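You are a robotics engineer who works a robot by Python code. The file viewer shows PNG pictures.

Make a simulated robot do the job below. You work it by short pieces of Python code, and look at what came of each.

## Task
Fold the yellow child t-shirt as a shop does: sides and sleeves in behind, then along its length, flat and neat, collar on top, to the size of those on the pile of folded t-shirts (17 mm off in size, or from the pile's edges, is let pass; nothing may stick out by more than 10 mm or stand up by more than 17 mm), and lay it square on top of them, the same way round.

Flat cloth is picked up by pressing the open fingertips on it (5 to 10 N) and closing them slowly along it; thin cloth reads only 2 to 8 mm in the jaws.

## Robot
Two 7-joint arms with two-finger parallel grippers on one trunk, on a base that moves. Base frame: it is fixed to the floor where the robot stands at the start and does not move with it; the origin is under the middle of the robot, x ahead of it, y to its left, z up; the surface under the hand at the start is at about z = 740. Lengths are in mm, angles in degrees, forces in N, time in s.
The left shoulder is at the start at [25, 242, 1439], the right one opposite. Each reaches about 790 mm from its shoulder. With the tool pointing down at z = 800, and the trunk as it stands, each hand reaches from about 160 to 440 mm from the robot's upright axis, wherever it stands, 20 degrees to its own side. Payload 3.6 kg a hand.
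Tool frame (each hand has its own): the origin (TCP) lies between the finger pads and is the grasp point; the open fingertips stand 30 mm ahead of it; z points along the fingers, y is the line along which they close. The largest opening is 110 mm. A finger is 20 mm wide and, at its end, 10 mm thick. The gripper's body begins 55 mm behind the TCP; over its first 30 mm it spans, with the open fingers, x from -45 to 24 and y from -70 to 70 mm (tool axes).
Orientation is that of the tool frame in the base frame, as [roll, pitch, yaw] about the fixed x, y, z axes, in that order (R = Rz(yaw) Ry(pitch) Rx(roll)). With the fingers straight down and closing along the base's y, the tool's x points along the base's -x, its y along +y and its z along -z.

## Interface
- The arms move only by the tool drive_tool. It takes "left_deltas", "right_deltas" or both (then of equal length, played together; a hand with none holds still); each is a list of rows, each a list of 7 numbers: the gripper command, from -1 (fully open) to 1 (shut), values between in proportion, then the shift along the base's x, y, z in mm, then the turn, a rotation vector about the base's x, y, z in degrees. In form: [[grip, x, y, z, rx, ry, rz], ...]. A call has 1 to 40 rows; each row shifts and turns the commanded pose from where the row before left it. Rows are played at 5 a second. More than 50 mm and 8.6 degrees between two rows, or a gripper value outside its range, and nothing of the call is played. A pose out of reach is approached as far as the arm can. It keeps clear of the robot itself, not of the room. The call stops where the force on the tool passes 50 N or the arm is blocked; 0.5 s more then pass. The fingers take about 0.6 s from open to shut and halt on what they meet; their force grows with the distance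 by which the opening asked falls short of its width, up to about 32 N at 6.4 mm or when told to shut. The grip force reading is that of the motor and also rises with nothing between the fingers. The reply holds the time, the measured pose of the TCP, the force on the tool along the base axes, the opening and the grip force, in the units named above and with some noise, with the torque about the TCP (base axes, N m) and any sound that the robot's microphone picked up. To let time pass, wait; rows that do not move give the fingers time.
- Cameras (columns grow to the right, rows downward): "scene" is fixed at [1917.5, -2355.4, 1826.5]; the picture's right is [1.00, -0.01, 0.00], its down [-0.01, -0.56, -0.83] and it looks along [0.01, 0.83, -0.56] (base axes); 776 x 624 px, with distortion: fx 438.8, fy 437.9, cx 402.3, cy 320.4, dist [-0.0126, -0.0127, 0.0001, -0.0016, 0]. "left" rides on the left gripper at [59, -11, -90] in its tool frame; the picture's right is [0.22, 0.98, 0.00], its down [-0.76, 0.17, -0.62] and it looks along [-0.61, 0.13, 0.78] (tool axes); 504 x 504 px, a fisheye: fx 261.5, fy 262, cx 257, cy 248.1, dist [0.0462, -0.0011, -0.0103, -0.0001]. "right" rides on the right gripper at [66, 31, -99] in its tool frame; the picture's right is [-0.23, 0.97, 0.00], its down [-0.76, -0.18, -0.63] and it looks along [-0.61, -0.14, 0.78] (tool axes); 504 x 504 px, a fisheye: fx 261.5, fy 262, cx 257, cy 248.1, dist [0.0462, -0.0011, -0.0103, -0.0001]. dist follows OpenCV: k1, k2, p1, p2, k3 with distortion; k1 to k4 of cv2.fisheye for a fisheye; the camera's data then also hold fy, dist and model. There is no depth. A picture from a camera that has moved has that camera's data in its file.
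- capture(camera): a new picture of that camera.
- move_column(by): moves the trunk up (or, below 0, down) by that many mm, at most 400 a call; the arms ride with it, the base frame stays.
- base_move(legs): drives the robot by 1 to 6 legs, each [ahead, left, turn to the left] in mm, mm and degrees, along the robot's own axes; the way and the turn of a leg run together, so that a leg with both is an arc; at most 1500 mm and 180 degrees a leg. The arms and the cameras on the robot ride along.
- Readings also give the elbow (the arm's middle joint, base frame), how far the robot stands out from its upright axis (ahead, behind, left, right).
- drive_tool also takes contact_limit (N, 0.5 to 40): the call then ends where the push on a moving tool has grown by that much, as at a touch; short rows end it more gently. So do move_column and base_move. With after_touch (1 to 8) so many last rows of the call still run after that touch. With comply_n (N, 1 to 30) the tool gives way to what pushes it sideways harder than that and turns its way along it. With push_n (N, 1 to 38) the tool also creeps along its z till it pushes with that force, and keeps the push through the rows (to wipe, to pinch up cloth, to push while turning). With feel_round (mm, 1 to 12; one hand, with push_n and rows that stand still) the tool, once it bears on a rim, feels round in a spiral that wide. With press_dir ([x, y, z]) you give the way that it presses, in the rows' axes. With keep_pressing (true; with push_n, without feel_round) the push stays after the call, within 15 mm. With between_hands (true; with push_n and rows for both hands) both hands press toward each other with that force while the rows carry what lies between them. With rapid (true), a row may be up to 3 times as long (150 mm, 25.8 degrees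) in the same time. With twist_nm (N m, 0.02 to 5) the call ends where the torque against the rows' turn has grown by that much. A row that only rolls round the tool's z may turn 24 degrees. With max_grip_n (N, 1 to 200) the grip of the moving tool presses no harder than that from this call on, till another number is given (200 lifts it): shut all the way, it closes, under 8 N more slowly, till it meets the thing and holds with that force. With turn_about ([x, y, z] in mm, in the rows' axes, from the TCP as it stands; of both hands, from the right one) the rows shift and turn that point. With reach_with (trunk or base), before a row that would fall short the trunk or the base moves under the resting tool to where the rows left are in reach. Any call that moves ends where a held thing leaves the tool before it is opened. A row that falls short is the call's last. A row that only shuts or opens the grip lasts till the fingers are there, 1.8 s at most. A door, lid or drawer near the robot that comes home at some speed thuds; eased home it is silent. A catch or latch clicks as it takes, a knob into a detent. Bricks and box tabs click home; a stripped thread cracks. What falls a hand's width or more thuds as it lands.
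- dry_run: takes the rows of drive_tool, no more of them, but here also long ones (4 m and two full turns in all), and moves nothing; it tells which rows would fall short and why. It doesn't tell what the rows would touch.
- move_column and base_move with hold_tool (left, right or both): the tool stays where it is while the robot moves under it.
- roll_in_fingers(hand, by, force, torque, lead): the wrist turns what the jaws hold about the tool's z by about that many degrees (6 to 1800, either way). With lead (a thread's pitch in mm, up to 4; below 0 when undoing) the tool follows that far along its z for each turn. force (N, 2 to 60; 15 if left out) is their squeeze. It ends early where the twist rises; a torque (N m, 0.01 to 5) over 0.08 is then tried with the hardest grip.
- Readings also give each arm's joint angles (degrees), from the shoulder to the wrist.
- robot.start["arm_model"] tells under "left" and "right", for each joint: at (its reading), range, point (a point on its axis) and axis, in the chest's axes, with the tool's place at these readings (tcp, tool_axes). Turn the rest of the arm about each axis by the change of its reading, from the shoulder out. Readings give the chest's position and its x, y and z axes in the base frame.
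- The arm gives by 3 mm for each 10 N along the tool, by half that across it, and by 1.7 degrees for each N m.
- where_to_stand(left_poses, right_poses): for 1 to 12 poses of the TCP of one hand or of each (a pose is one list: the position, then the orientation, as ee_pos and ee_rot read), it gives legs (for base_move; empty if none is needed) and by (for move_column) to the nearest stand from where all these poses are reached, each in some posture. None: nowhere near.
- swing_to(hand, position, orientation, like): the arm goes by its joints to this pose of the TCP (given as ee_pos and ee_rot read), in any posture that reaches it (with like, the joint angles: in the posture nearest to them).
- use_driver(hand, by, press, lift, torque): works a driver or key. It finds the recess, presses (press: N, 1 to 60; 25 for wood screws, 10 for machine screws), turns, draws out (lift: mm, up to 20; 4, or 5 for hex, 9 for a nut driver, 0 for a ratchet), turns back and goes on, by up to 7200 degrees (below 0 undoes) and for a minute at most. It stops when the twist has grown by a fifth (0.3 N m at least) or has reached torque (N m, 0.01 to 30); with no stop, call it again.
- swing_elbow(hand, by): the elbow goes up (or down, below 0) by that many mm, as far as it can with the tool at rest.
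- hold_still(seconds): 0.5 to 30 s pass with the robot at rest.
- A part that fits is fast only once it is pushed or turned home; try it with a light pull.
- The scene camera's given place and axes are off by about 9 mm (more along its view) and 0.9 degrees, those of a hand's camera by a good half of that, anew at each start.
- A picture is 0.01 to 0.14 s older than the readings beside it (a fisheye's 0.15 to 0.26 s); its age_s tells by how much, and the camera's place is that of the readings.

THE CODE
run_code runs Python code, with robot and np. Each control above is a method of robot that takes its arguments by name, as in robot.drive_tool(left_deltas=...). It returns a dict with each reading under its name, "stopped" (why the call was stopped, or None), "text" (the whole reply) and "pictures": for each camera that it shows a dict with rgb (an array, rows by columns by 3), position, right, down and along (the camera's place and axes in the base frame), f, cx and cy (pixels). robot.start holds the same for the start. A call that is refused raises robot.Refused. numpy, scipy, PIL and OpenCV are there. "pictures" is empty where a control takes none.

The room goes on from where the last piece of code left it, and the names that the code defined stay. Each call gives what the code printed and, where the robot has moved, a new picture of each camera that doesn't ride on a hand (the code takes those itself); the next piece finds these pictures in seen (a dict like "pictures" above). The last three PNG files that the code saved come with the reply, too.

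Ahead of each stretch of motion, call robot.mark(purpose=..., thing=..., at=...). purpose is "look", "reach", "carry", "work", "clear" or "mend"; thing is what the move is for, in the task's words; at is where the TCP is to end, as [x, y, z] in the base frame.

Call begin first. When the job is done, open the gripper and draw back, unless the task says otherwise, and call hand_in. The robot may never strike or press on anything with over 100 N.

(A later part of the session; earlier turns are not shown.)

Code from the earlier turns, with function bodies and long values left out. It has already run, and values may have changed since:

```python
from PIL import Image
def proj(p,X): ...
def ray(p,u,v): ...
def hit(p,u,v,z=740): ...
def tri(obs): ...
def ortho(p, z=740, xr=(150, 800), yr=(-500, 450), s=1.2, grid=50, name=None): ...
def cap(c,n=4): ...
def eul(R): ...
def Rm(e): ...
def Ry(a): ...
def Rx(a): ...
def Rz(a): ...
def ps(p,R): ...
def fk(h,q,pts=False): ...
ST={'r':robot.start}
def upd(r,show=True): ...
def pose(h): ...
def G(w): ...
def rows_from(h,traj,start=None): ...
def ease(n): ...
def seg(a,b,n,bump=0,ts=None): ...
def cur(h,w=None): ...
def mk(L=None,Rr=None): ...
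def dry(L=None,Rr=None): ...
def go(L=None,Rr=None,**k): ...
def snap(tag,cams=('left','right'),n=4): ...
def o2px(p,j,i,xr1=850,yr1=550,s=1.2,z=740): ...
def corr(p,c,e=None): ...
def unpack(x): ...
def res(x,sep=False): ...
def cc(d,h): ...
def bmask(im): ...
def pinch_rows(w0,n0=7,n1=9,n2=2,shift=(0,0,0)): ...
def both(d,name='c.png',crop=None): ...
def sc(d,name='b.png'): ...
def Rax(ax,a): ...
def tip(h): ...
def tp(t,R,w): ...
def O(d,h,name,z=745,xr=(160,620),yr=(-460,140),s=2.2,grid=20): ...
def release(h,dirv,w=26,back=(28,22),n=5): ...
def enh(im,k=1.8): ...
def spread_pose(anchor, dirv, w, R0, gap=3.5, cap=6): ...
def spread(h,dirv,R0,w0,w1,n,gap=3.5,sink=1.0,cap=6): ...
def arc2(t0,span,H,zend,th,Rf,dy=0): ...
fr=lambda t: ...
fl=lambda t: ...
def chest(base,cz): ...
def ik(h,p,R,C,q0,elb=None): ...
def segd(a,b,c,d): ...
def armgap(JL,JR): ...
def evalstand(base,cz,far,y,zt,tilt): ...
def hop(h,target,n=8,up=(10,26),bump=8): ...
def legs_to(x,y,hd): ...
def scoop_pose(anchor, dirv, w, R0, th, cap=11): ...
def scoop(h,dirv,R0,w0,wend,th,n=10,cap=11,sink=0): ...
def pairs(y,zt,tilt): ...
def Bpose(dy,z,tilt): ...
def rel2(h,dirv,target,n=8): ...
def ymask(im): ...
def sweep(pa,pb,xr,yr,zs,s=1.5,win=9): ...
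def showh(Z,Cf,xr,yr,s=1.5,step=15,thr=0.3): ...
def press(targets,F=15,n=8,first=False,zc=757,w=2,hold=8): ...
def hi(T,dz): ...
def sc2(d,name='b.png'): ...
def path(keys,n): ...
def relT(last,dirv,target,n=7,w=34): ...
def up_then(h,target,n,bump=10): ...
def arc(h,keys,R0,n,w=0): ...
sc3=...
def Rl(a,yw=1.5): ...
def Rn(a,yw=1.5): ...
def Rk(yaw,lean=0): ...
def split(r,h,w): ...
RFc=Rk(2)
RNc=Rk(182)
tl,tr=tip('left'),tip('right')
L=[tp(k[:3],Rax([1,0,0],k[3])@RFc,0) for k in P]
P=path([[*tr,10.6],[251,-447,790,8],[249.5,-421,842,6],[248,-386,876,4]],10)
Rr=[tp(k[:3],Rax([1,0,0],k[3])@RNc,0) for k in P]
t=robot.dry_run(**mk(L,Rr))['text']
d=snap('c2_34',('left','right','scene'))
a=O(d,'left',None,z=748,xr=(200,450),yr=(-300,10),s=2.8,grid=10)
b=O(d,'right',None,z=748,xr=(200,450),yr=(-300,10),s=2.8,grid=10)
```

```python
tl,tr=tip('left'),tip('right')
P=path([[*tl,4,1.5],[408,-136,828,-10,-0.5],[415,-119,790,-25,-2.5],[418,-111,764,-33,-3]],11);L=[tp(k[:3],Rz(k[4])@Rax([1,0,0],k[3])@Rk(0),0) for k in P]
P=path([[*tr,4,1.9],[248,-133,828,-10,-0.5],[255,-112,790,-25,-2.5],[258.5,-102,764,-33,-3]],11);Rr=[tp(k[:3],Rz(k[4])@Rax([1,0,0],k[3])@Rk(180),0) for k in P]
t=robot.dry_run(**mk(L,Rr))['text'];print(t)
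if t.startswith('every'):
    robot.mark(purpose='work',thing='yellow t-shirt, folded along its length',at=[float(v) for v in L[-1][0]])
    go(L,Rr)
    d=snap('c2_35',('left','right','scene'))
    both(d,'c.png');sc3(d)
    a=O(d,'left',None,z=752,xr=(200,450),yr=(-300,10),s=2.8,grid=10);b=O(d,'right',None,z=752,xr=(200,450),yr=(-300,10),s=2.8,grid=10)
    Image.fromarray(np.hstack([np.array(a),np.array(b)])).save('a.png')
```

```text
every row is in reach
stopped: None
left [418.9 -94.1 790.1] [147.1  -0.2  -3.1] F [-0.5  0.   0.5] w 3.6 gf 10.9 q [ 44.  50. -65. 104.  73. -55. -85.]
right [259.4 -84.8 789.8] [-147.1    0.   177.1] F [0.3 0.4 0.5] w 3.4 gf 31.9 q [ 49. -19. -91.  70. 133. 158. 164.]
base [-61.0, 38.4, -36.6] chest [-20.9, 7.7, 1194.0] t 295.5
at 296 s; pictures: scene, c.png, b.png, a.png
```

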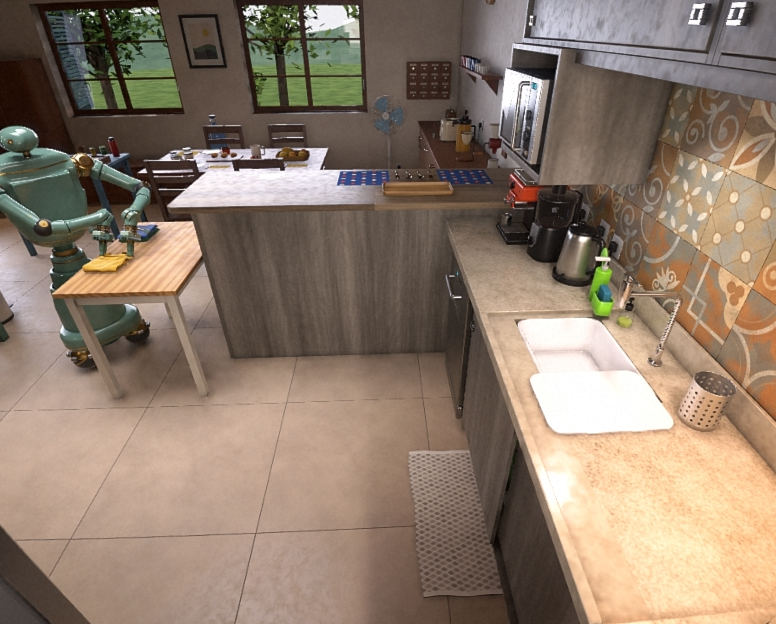

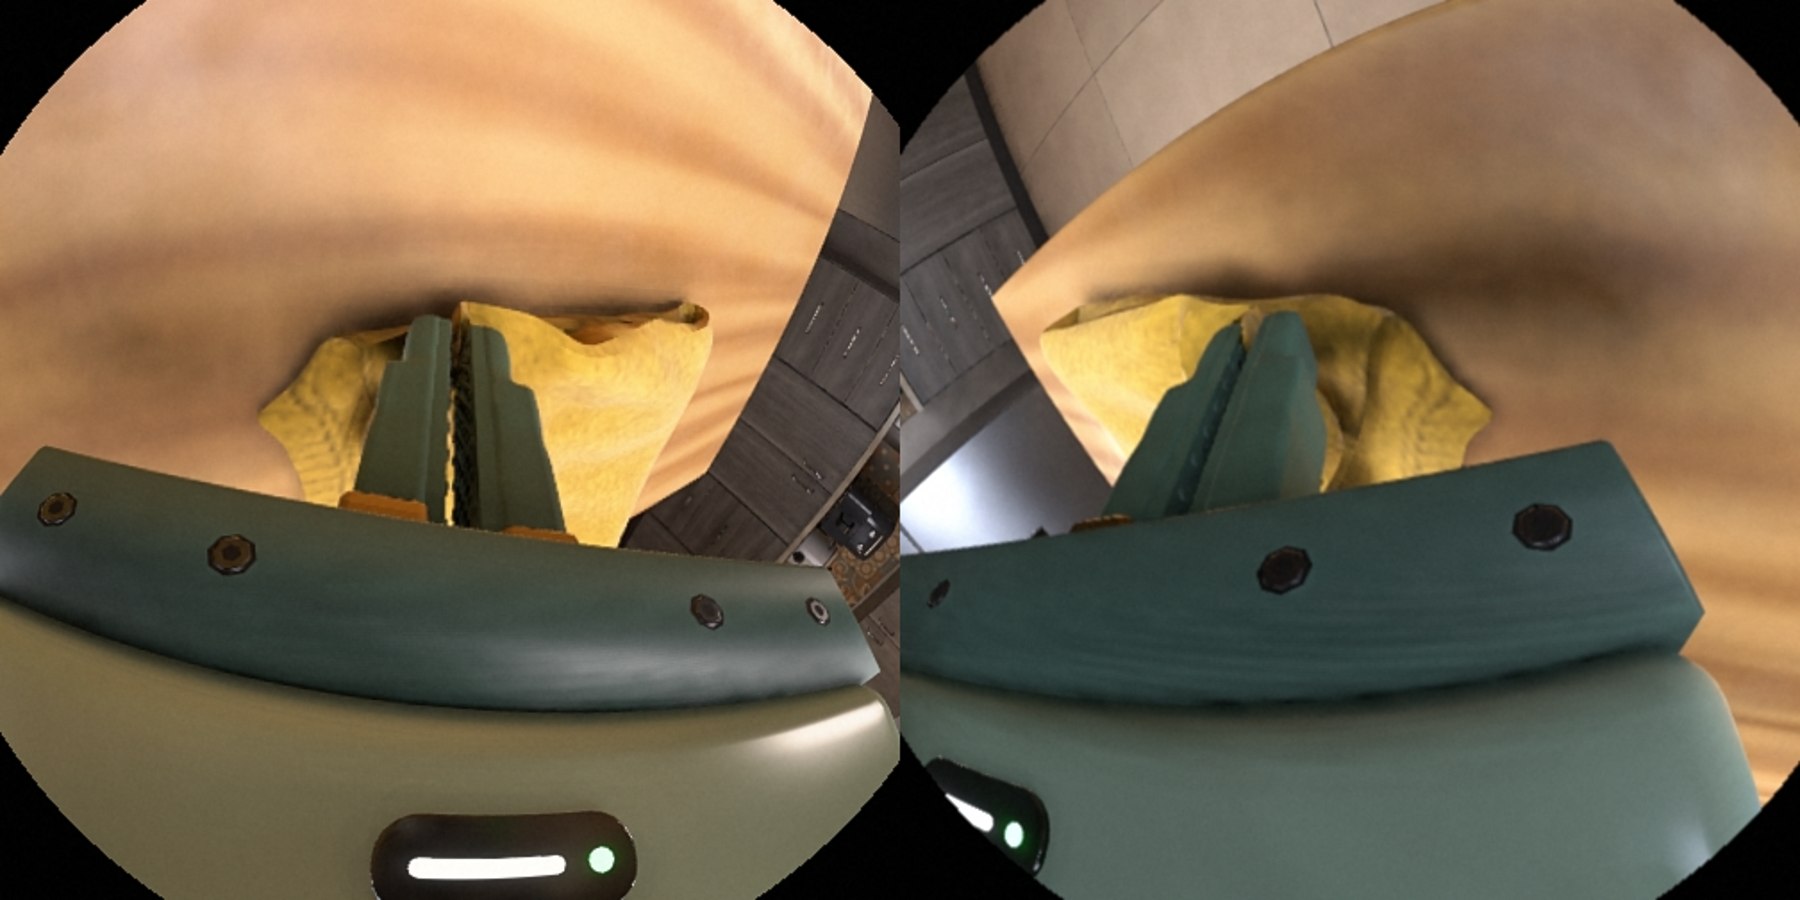

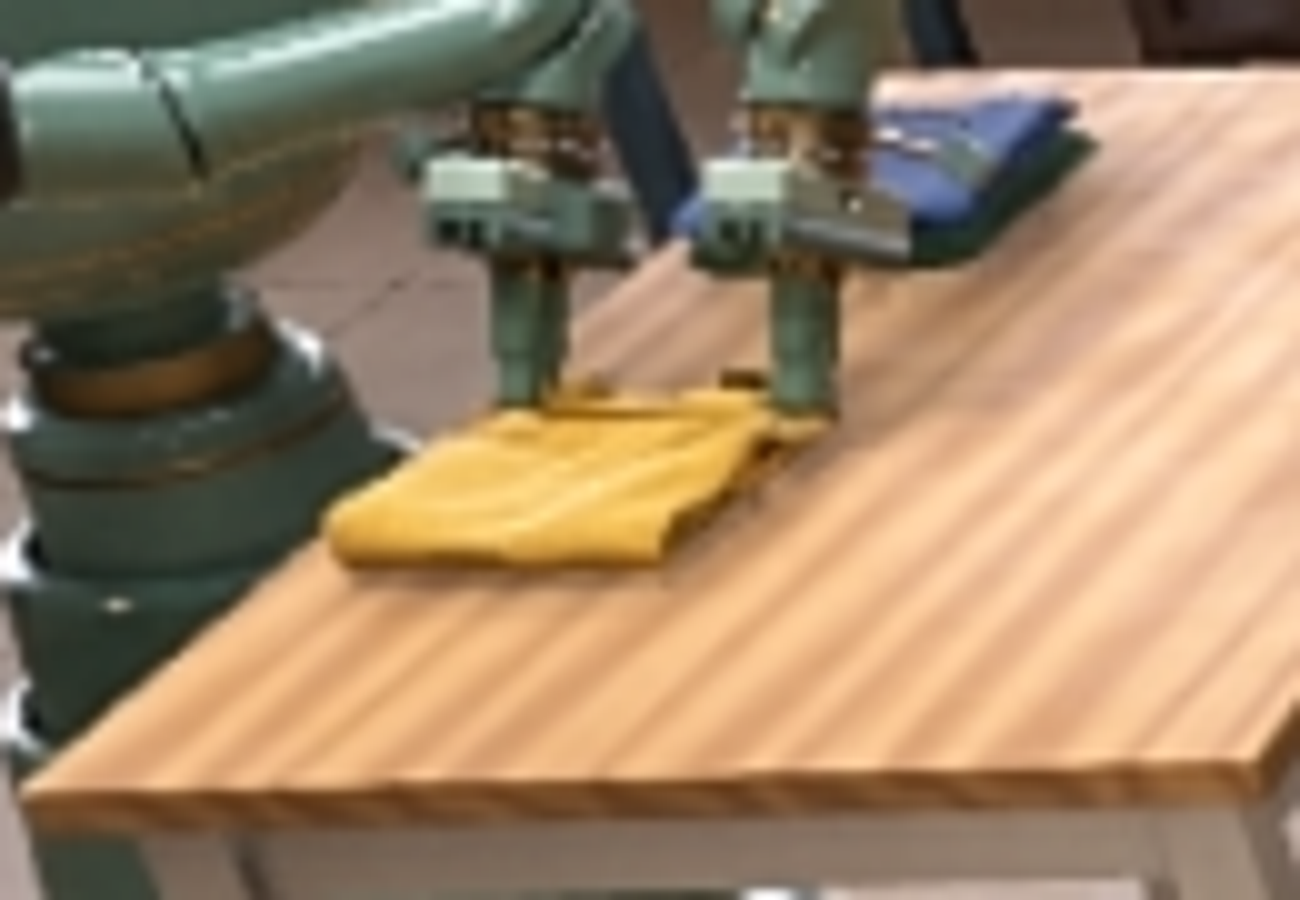

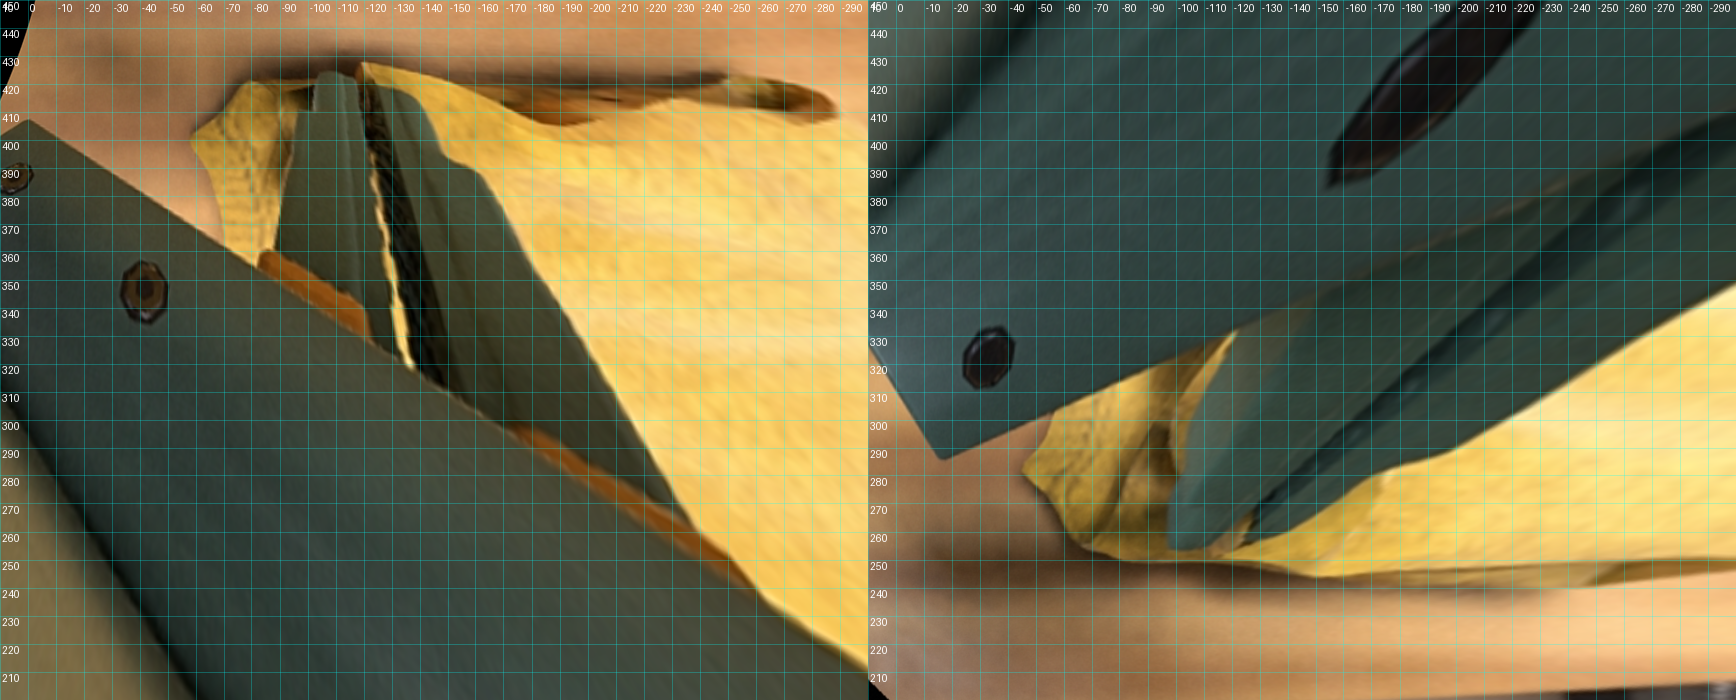

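```python
def Rq(base,lean,yaw=-3): return Rz(yaw)@Rax([1,0,0],lean)@Rk(base)
TT={}
for h,b,x0,y0,xf in [('left',0,418.5,-103,403),('right',180,259,-98,256)]:
    T=seg(cur(h,0),tp([x0,y0,762],Rq(b,-33),0),3)
    T+=[tp([x0,y0+1,763],Rq(b,-31),12),tp([x0,y0+6,765],Rq(b,-27),24),tp([x0+1,y0+17,764],Rq(b,-21),26),tp([x0+1,y0+31,763],Rq(b,-14),26),tp([x0+2,y0+44,768],Rq(b,-8),26),tp([x0+2,y0+50,786],Rq(b,-4),26),tp([x0+1,y0+44,812],Rq(b,-1),24)]
    T+=seg(T[-1],tp([xf,-165,850],Rq(b,0),10),6,bump=10)
    TT[h]=T
t=robot.dry_run(**mk(TT['left'],TT['right']))['text'];print(t)
if t.startswith('every'):
    robot.mark(purpose='clear',thing='hem of the yellow t-shirt',at=[float(v) for v in TT['left'][-1][0]])
    go(TT['left'],TT['right'])
    d=snap('c2_36',('left','right','scene'))
    both(d,'c.png');sc3(d)
    a=O(d,'left',None,z=756,xr=(200,450),yr=(-310,0),s=2.8,grid=10);b=O(d,'right',None,z=756,xr=(200,450),yr=(-310,0),s=2.8,grid=10)
    Image.fromarray(np.hstack([np.array(a),np.array(b)])).save('a.png')
```

```text
every row is in reach
stopped: None
left [ 402.5 -165.3  879.1] [-180.     0.2   -2.8] F [-0.6  0.   0. ] w 10.1 gf 0.0 q [  74.   26.  -78.   91.  104. -111.  -48.]
right [ 255.2 -164.7  880.4] [-179.9   -0.2  176.8] F [0.6 0.3 0.1] w 10.4 gf 0.0 q [ 47.   1. -60. 102. 146. 162. 147.]
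base [-61.0, 38.4, -36.6] chest [-20.9, 7.4, 1194.4] t 300.8
at 301 s; pictures: scene, c.png, b.png, a.png
```

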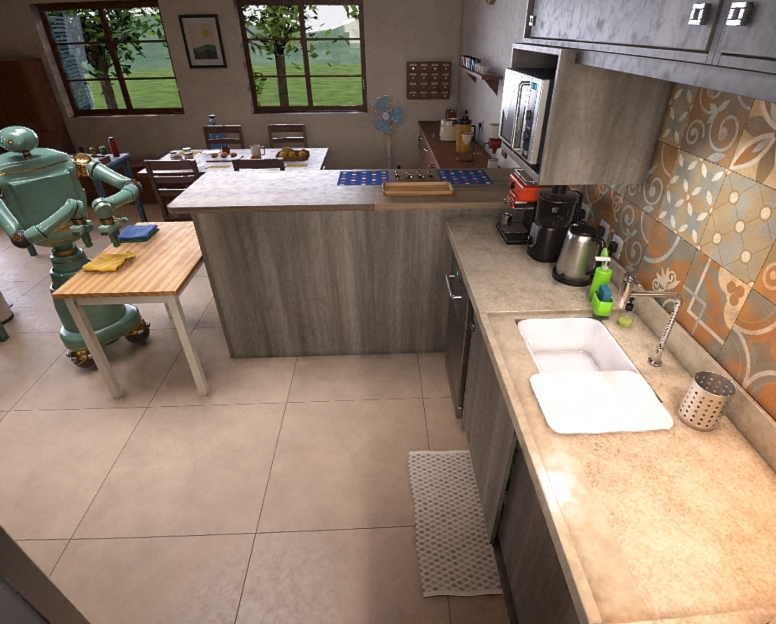

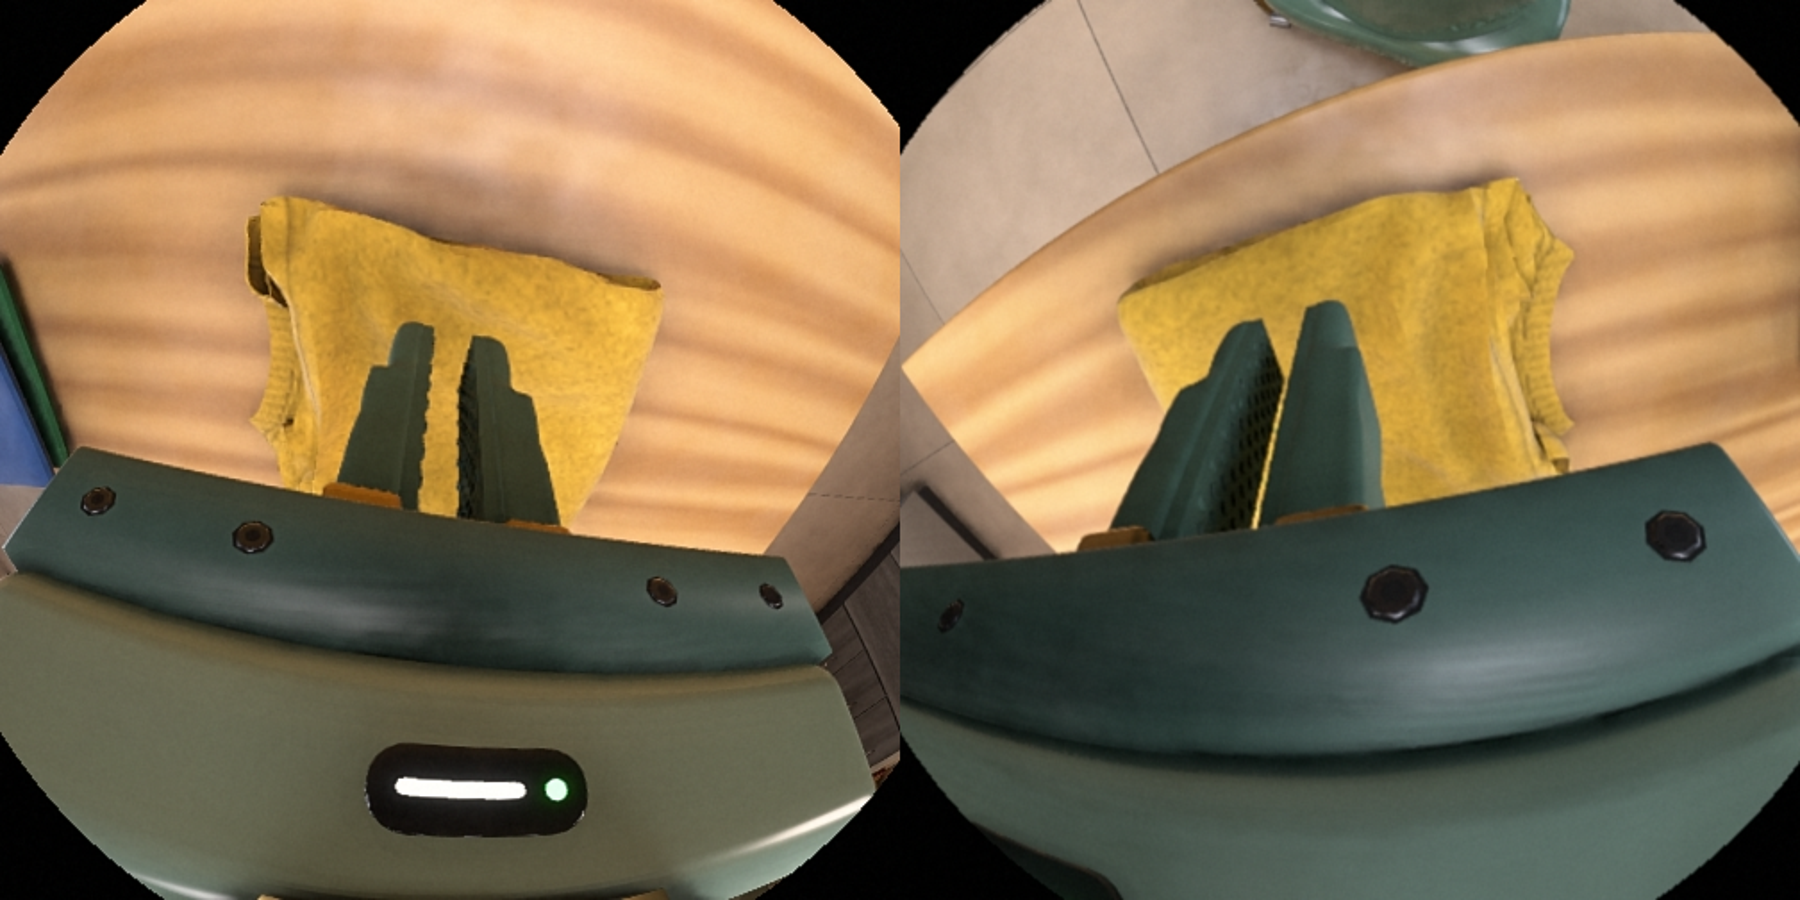

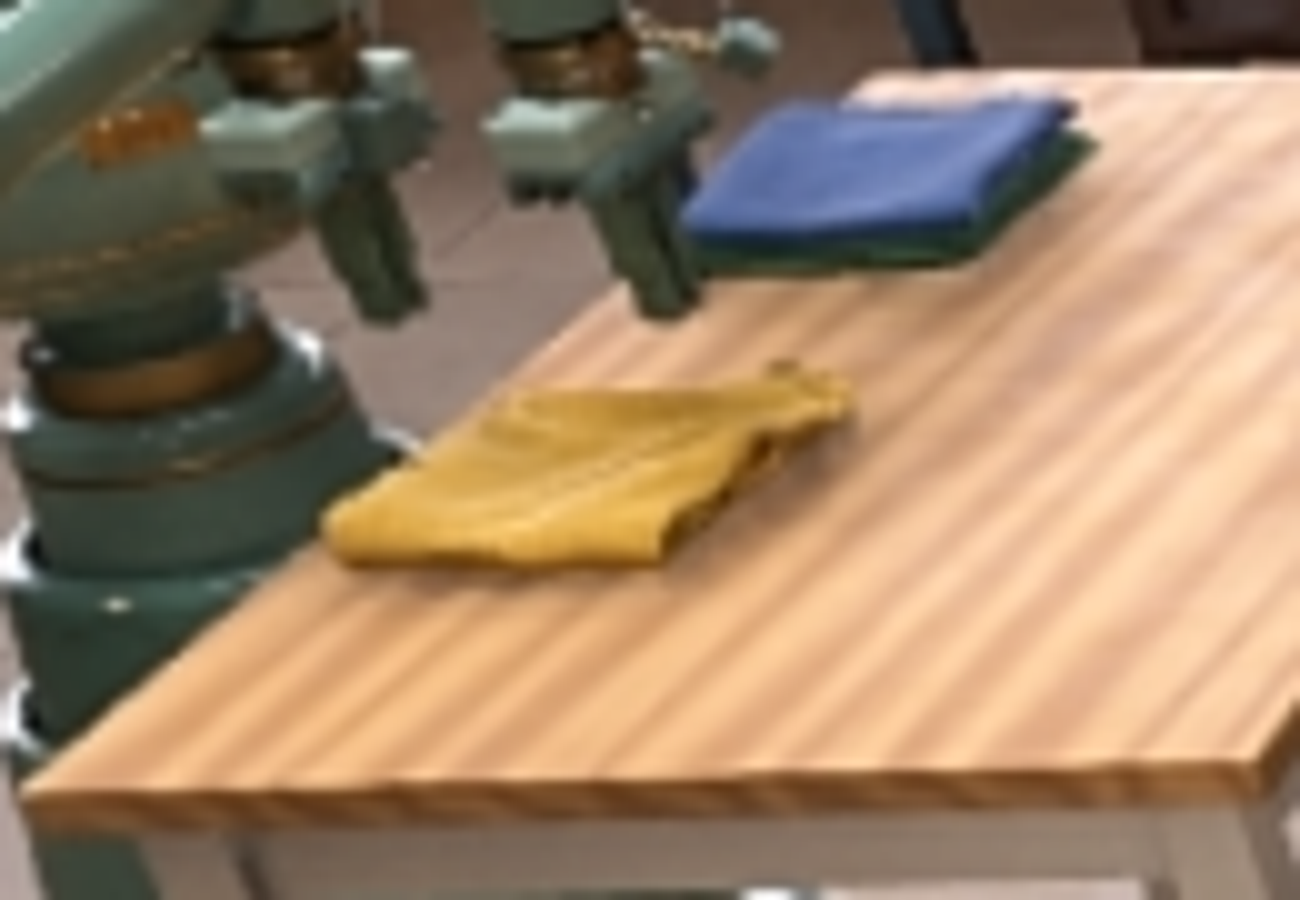

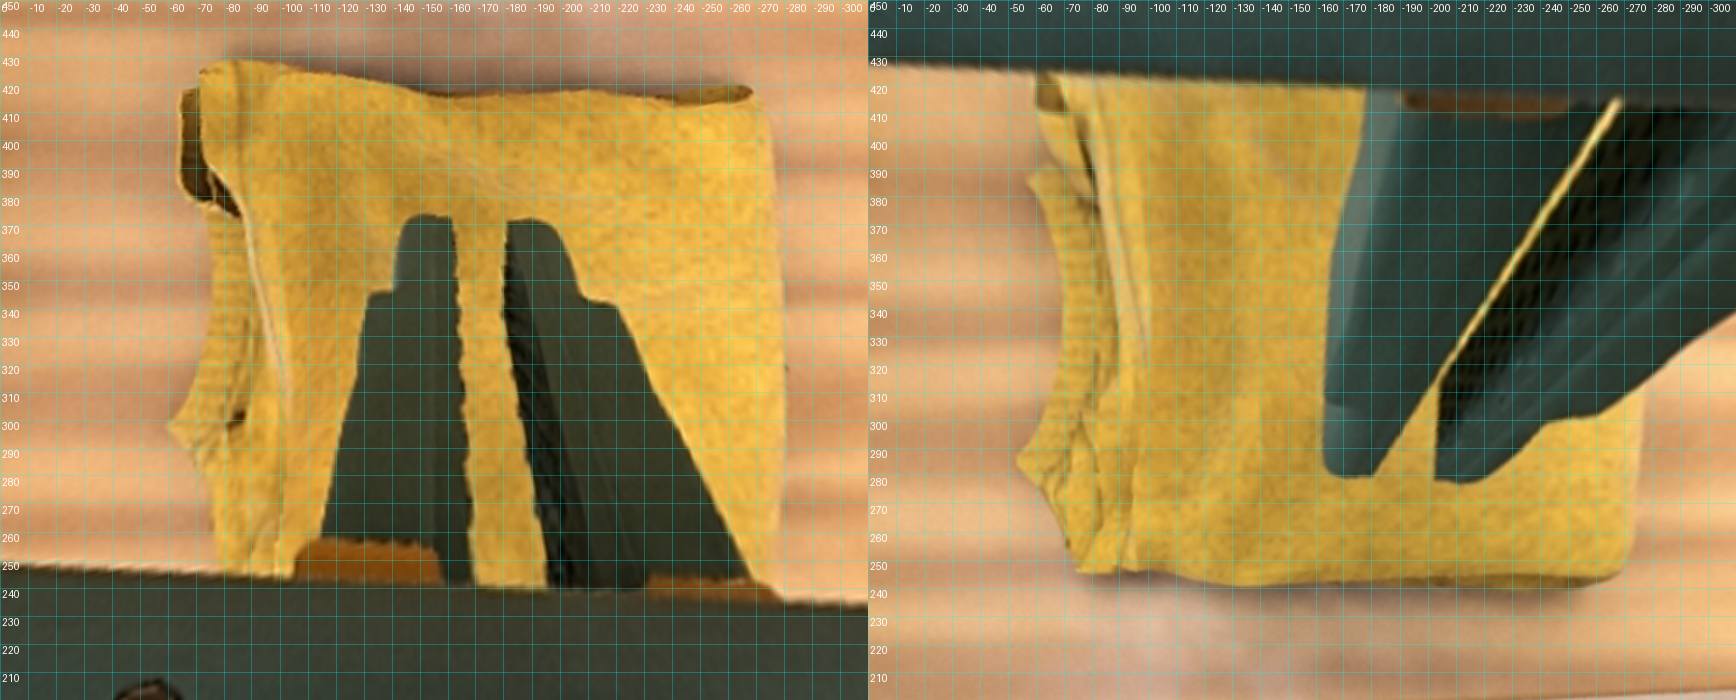

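```python
Z,Cf=sweep(cc(d,'left'),cc(d,'right'),(230,440),(-290,-40),np.arange(742,792,1.0),win=8)
showh(Z,Cf,(230,440),(-290,-40),step=10,thr=0.25)
e=snap('c2_36b',('left','right'),n=8)
a=Image.fromarray(e['left']['rgb'][95:290,120:250]).resize((780,1170),Image.BICUBIC);b=Image.fromarray(e['right']['rgb'][85:280,270:400]).resize((780,1170),Image.BICUBIC)
Image.fromarray(np.hstack([np.array(a),np.array(b)])).save('a.png')
```

```text
-50  -60  -70  -80  -90 -100 -110 -120 -130 -140 -150 -160 -170 -180 -190 -200 -210 -220 -230 -240 -250 -260 -270 -280
 430    .    .    .    .    .    .    .    .    .    .    .    .    .    .    .    .    .    .    .    .    .    .    .    .
 420    .    .    .  745  744  752  753  753  753    .    .    .    .    .    .    .    .    .    .    .    .    .    .    .
 410    .    .  746  746  749    .  753  753  755  757  758  759  758    .    .    .    .    .    .    .    .    .    .    .
 400    .    .    .  753  757  751    .  751    .    .  770  770    .    .    .    .    .    .    .    .    .    .    .    .
 390    .    .    .    .  764  766  751  751  767    .    .  749    .    .    .    .    .    .    .    .    .    .    .    .
 380    .    .    .    .  764  760  756    .  768  789    .    .    .    .    .    .    .    .    .    .    .    .    .    .
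 370    .    .    .    .  754  761  763    .    .  748    .  743    .    .    .    .    .    .    .    .    .    .    .    .
 360    .    .    .  747  757  758    .    .  791  747    .    .    .    .    .    .    .    .    .    .    .    .    .    .
 350    .    .    .  745    .  758  758    .    .    .    .    .    .    .    .    .    .    .    .    .    .    .    .    .
 340    .    .    .  745  744  774  756    .    .    .    .    .    .    .    .    .    .    .    .    .    .    .    .    .
 330    .    .    .  775  774  775  777    .    .    .    .    .    .    .    .    .    .    .    .    .    .    .    .    .
 320    .    .    .  775  774  774  781  782    .    .    .    .    .    .    .    .    .    .    .    .    .    .    .    .
 310    .    .    .    .  766  789    .    .    .    .    .    .    .    .    .    .    .    .    .    .    .    .    .    .
 300    .    .  763    .    .  788    .    .    .    .    .    .    .    .    .    .    .    .    .    .  751    .    .    .
 290    .    .    .    .    .    .    .    .    .    .    .    .    .    .    .    .    .    .    .    .  769    .    .    .
 280    .    .    .  743    .    .    .    .    .    .    .    .    .    .    .    .    .    .    .    .    .    .    .    .
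 270    .    .    .  742    .    .    .    .    .    .    .    .  763  780    .    .    .    .    .    .    .  751    .    .
 260    .    .    .    .    .    .    .    .    .    .    .    .    .    .    .    .    .    .    .    .    .    .  751    .
 250    .    .    .  755  758  758    .    .    .    .    .    .    .  758  759    .    .    .    .    .    .    .    .    .
 240    .    .    .    .    .    .    .    .    .    .    .    .    .    .    .    .    .    .    .    .    .    .    .    .
at 301 s; pictures: a.png
```

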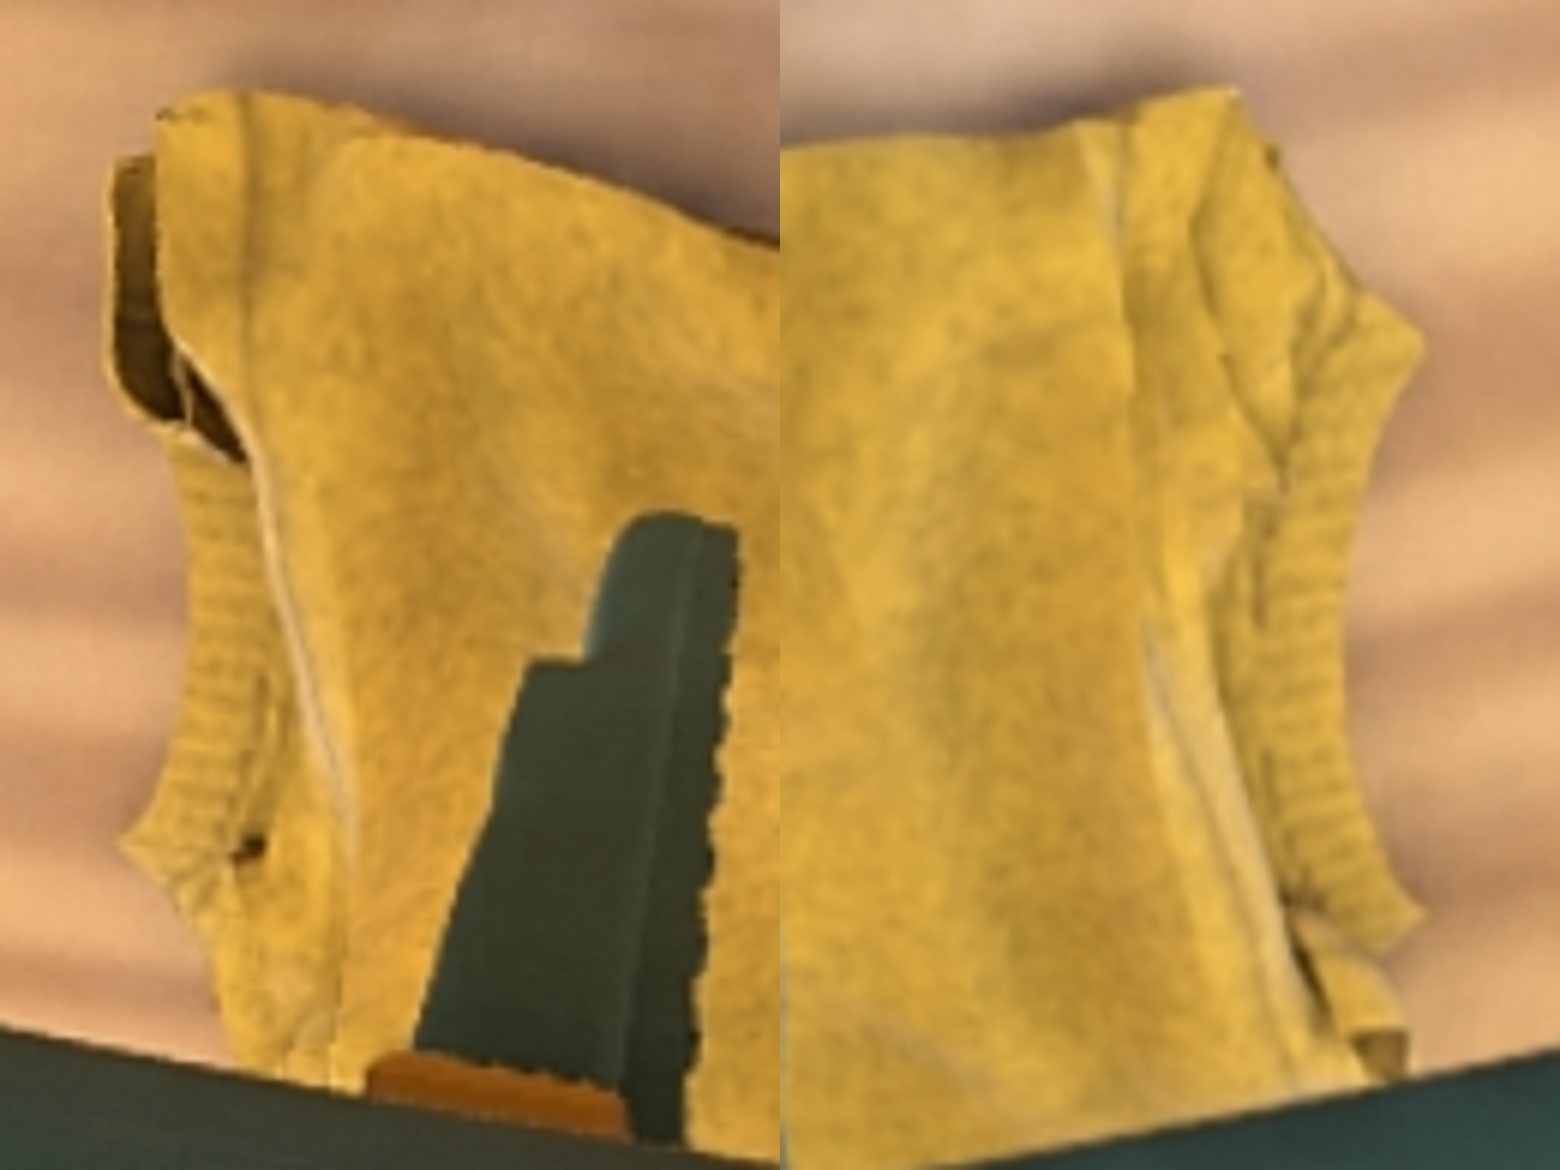

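```python
robot.mark(purpose='work',thing='fold of the yellow t-shirt, pressed flat',at=[406,-266,780])
ok=press({'left':((407,-266),Rk(-2)),'right':((255,-266),Rk(178))},F=18,n=8,first=True,zc=756,w=2,hold=9)
d=snap('c2_37',('left','right','scene'))
both(d,'c.png');sc3(d)
a=O(d,'left',None,z=752,xr=(200,450),yr=(-310,-100),s=3.5,grid=10);b=O(d,'right',None,z=752,xr=(200,450),yr=(-310,-100),s=3.5,grid=10)
Image.fromarray(np.hstack([np.array(a),np.array(b)])).save('a.png')
```

```text
[('left', array([ 406.8, -266.8,  749.1]), [1.0, 0.9, 17.4]), ('right', array([ 255.8, -265.1,  749.7]), [0.7, 1.2, 17.5])]
at 305 s; pictures: scene, c.png, b.png, a.png
```

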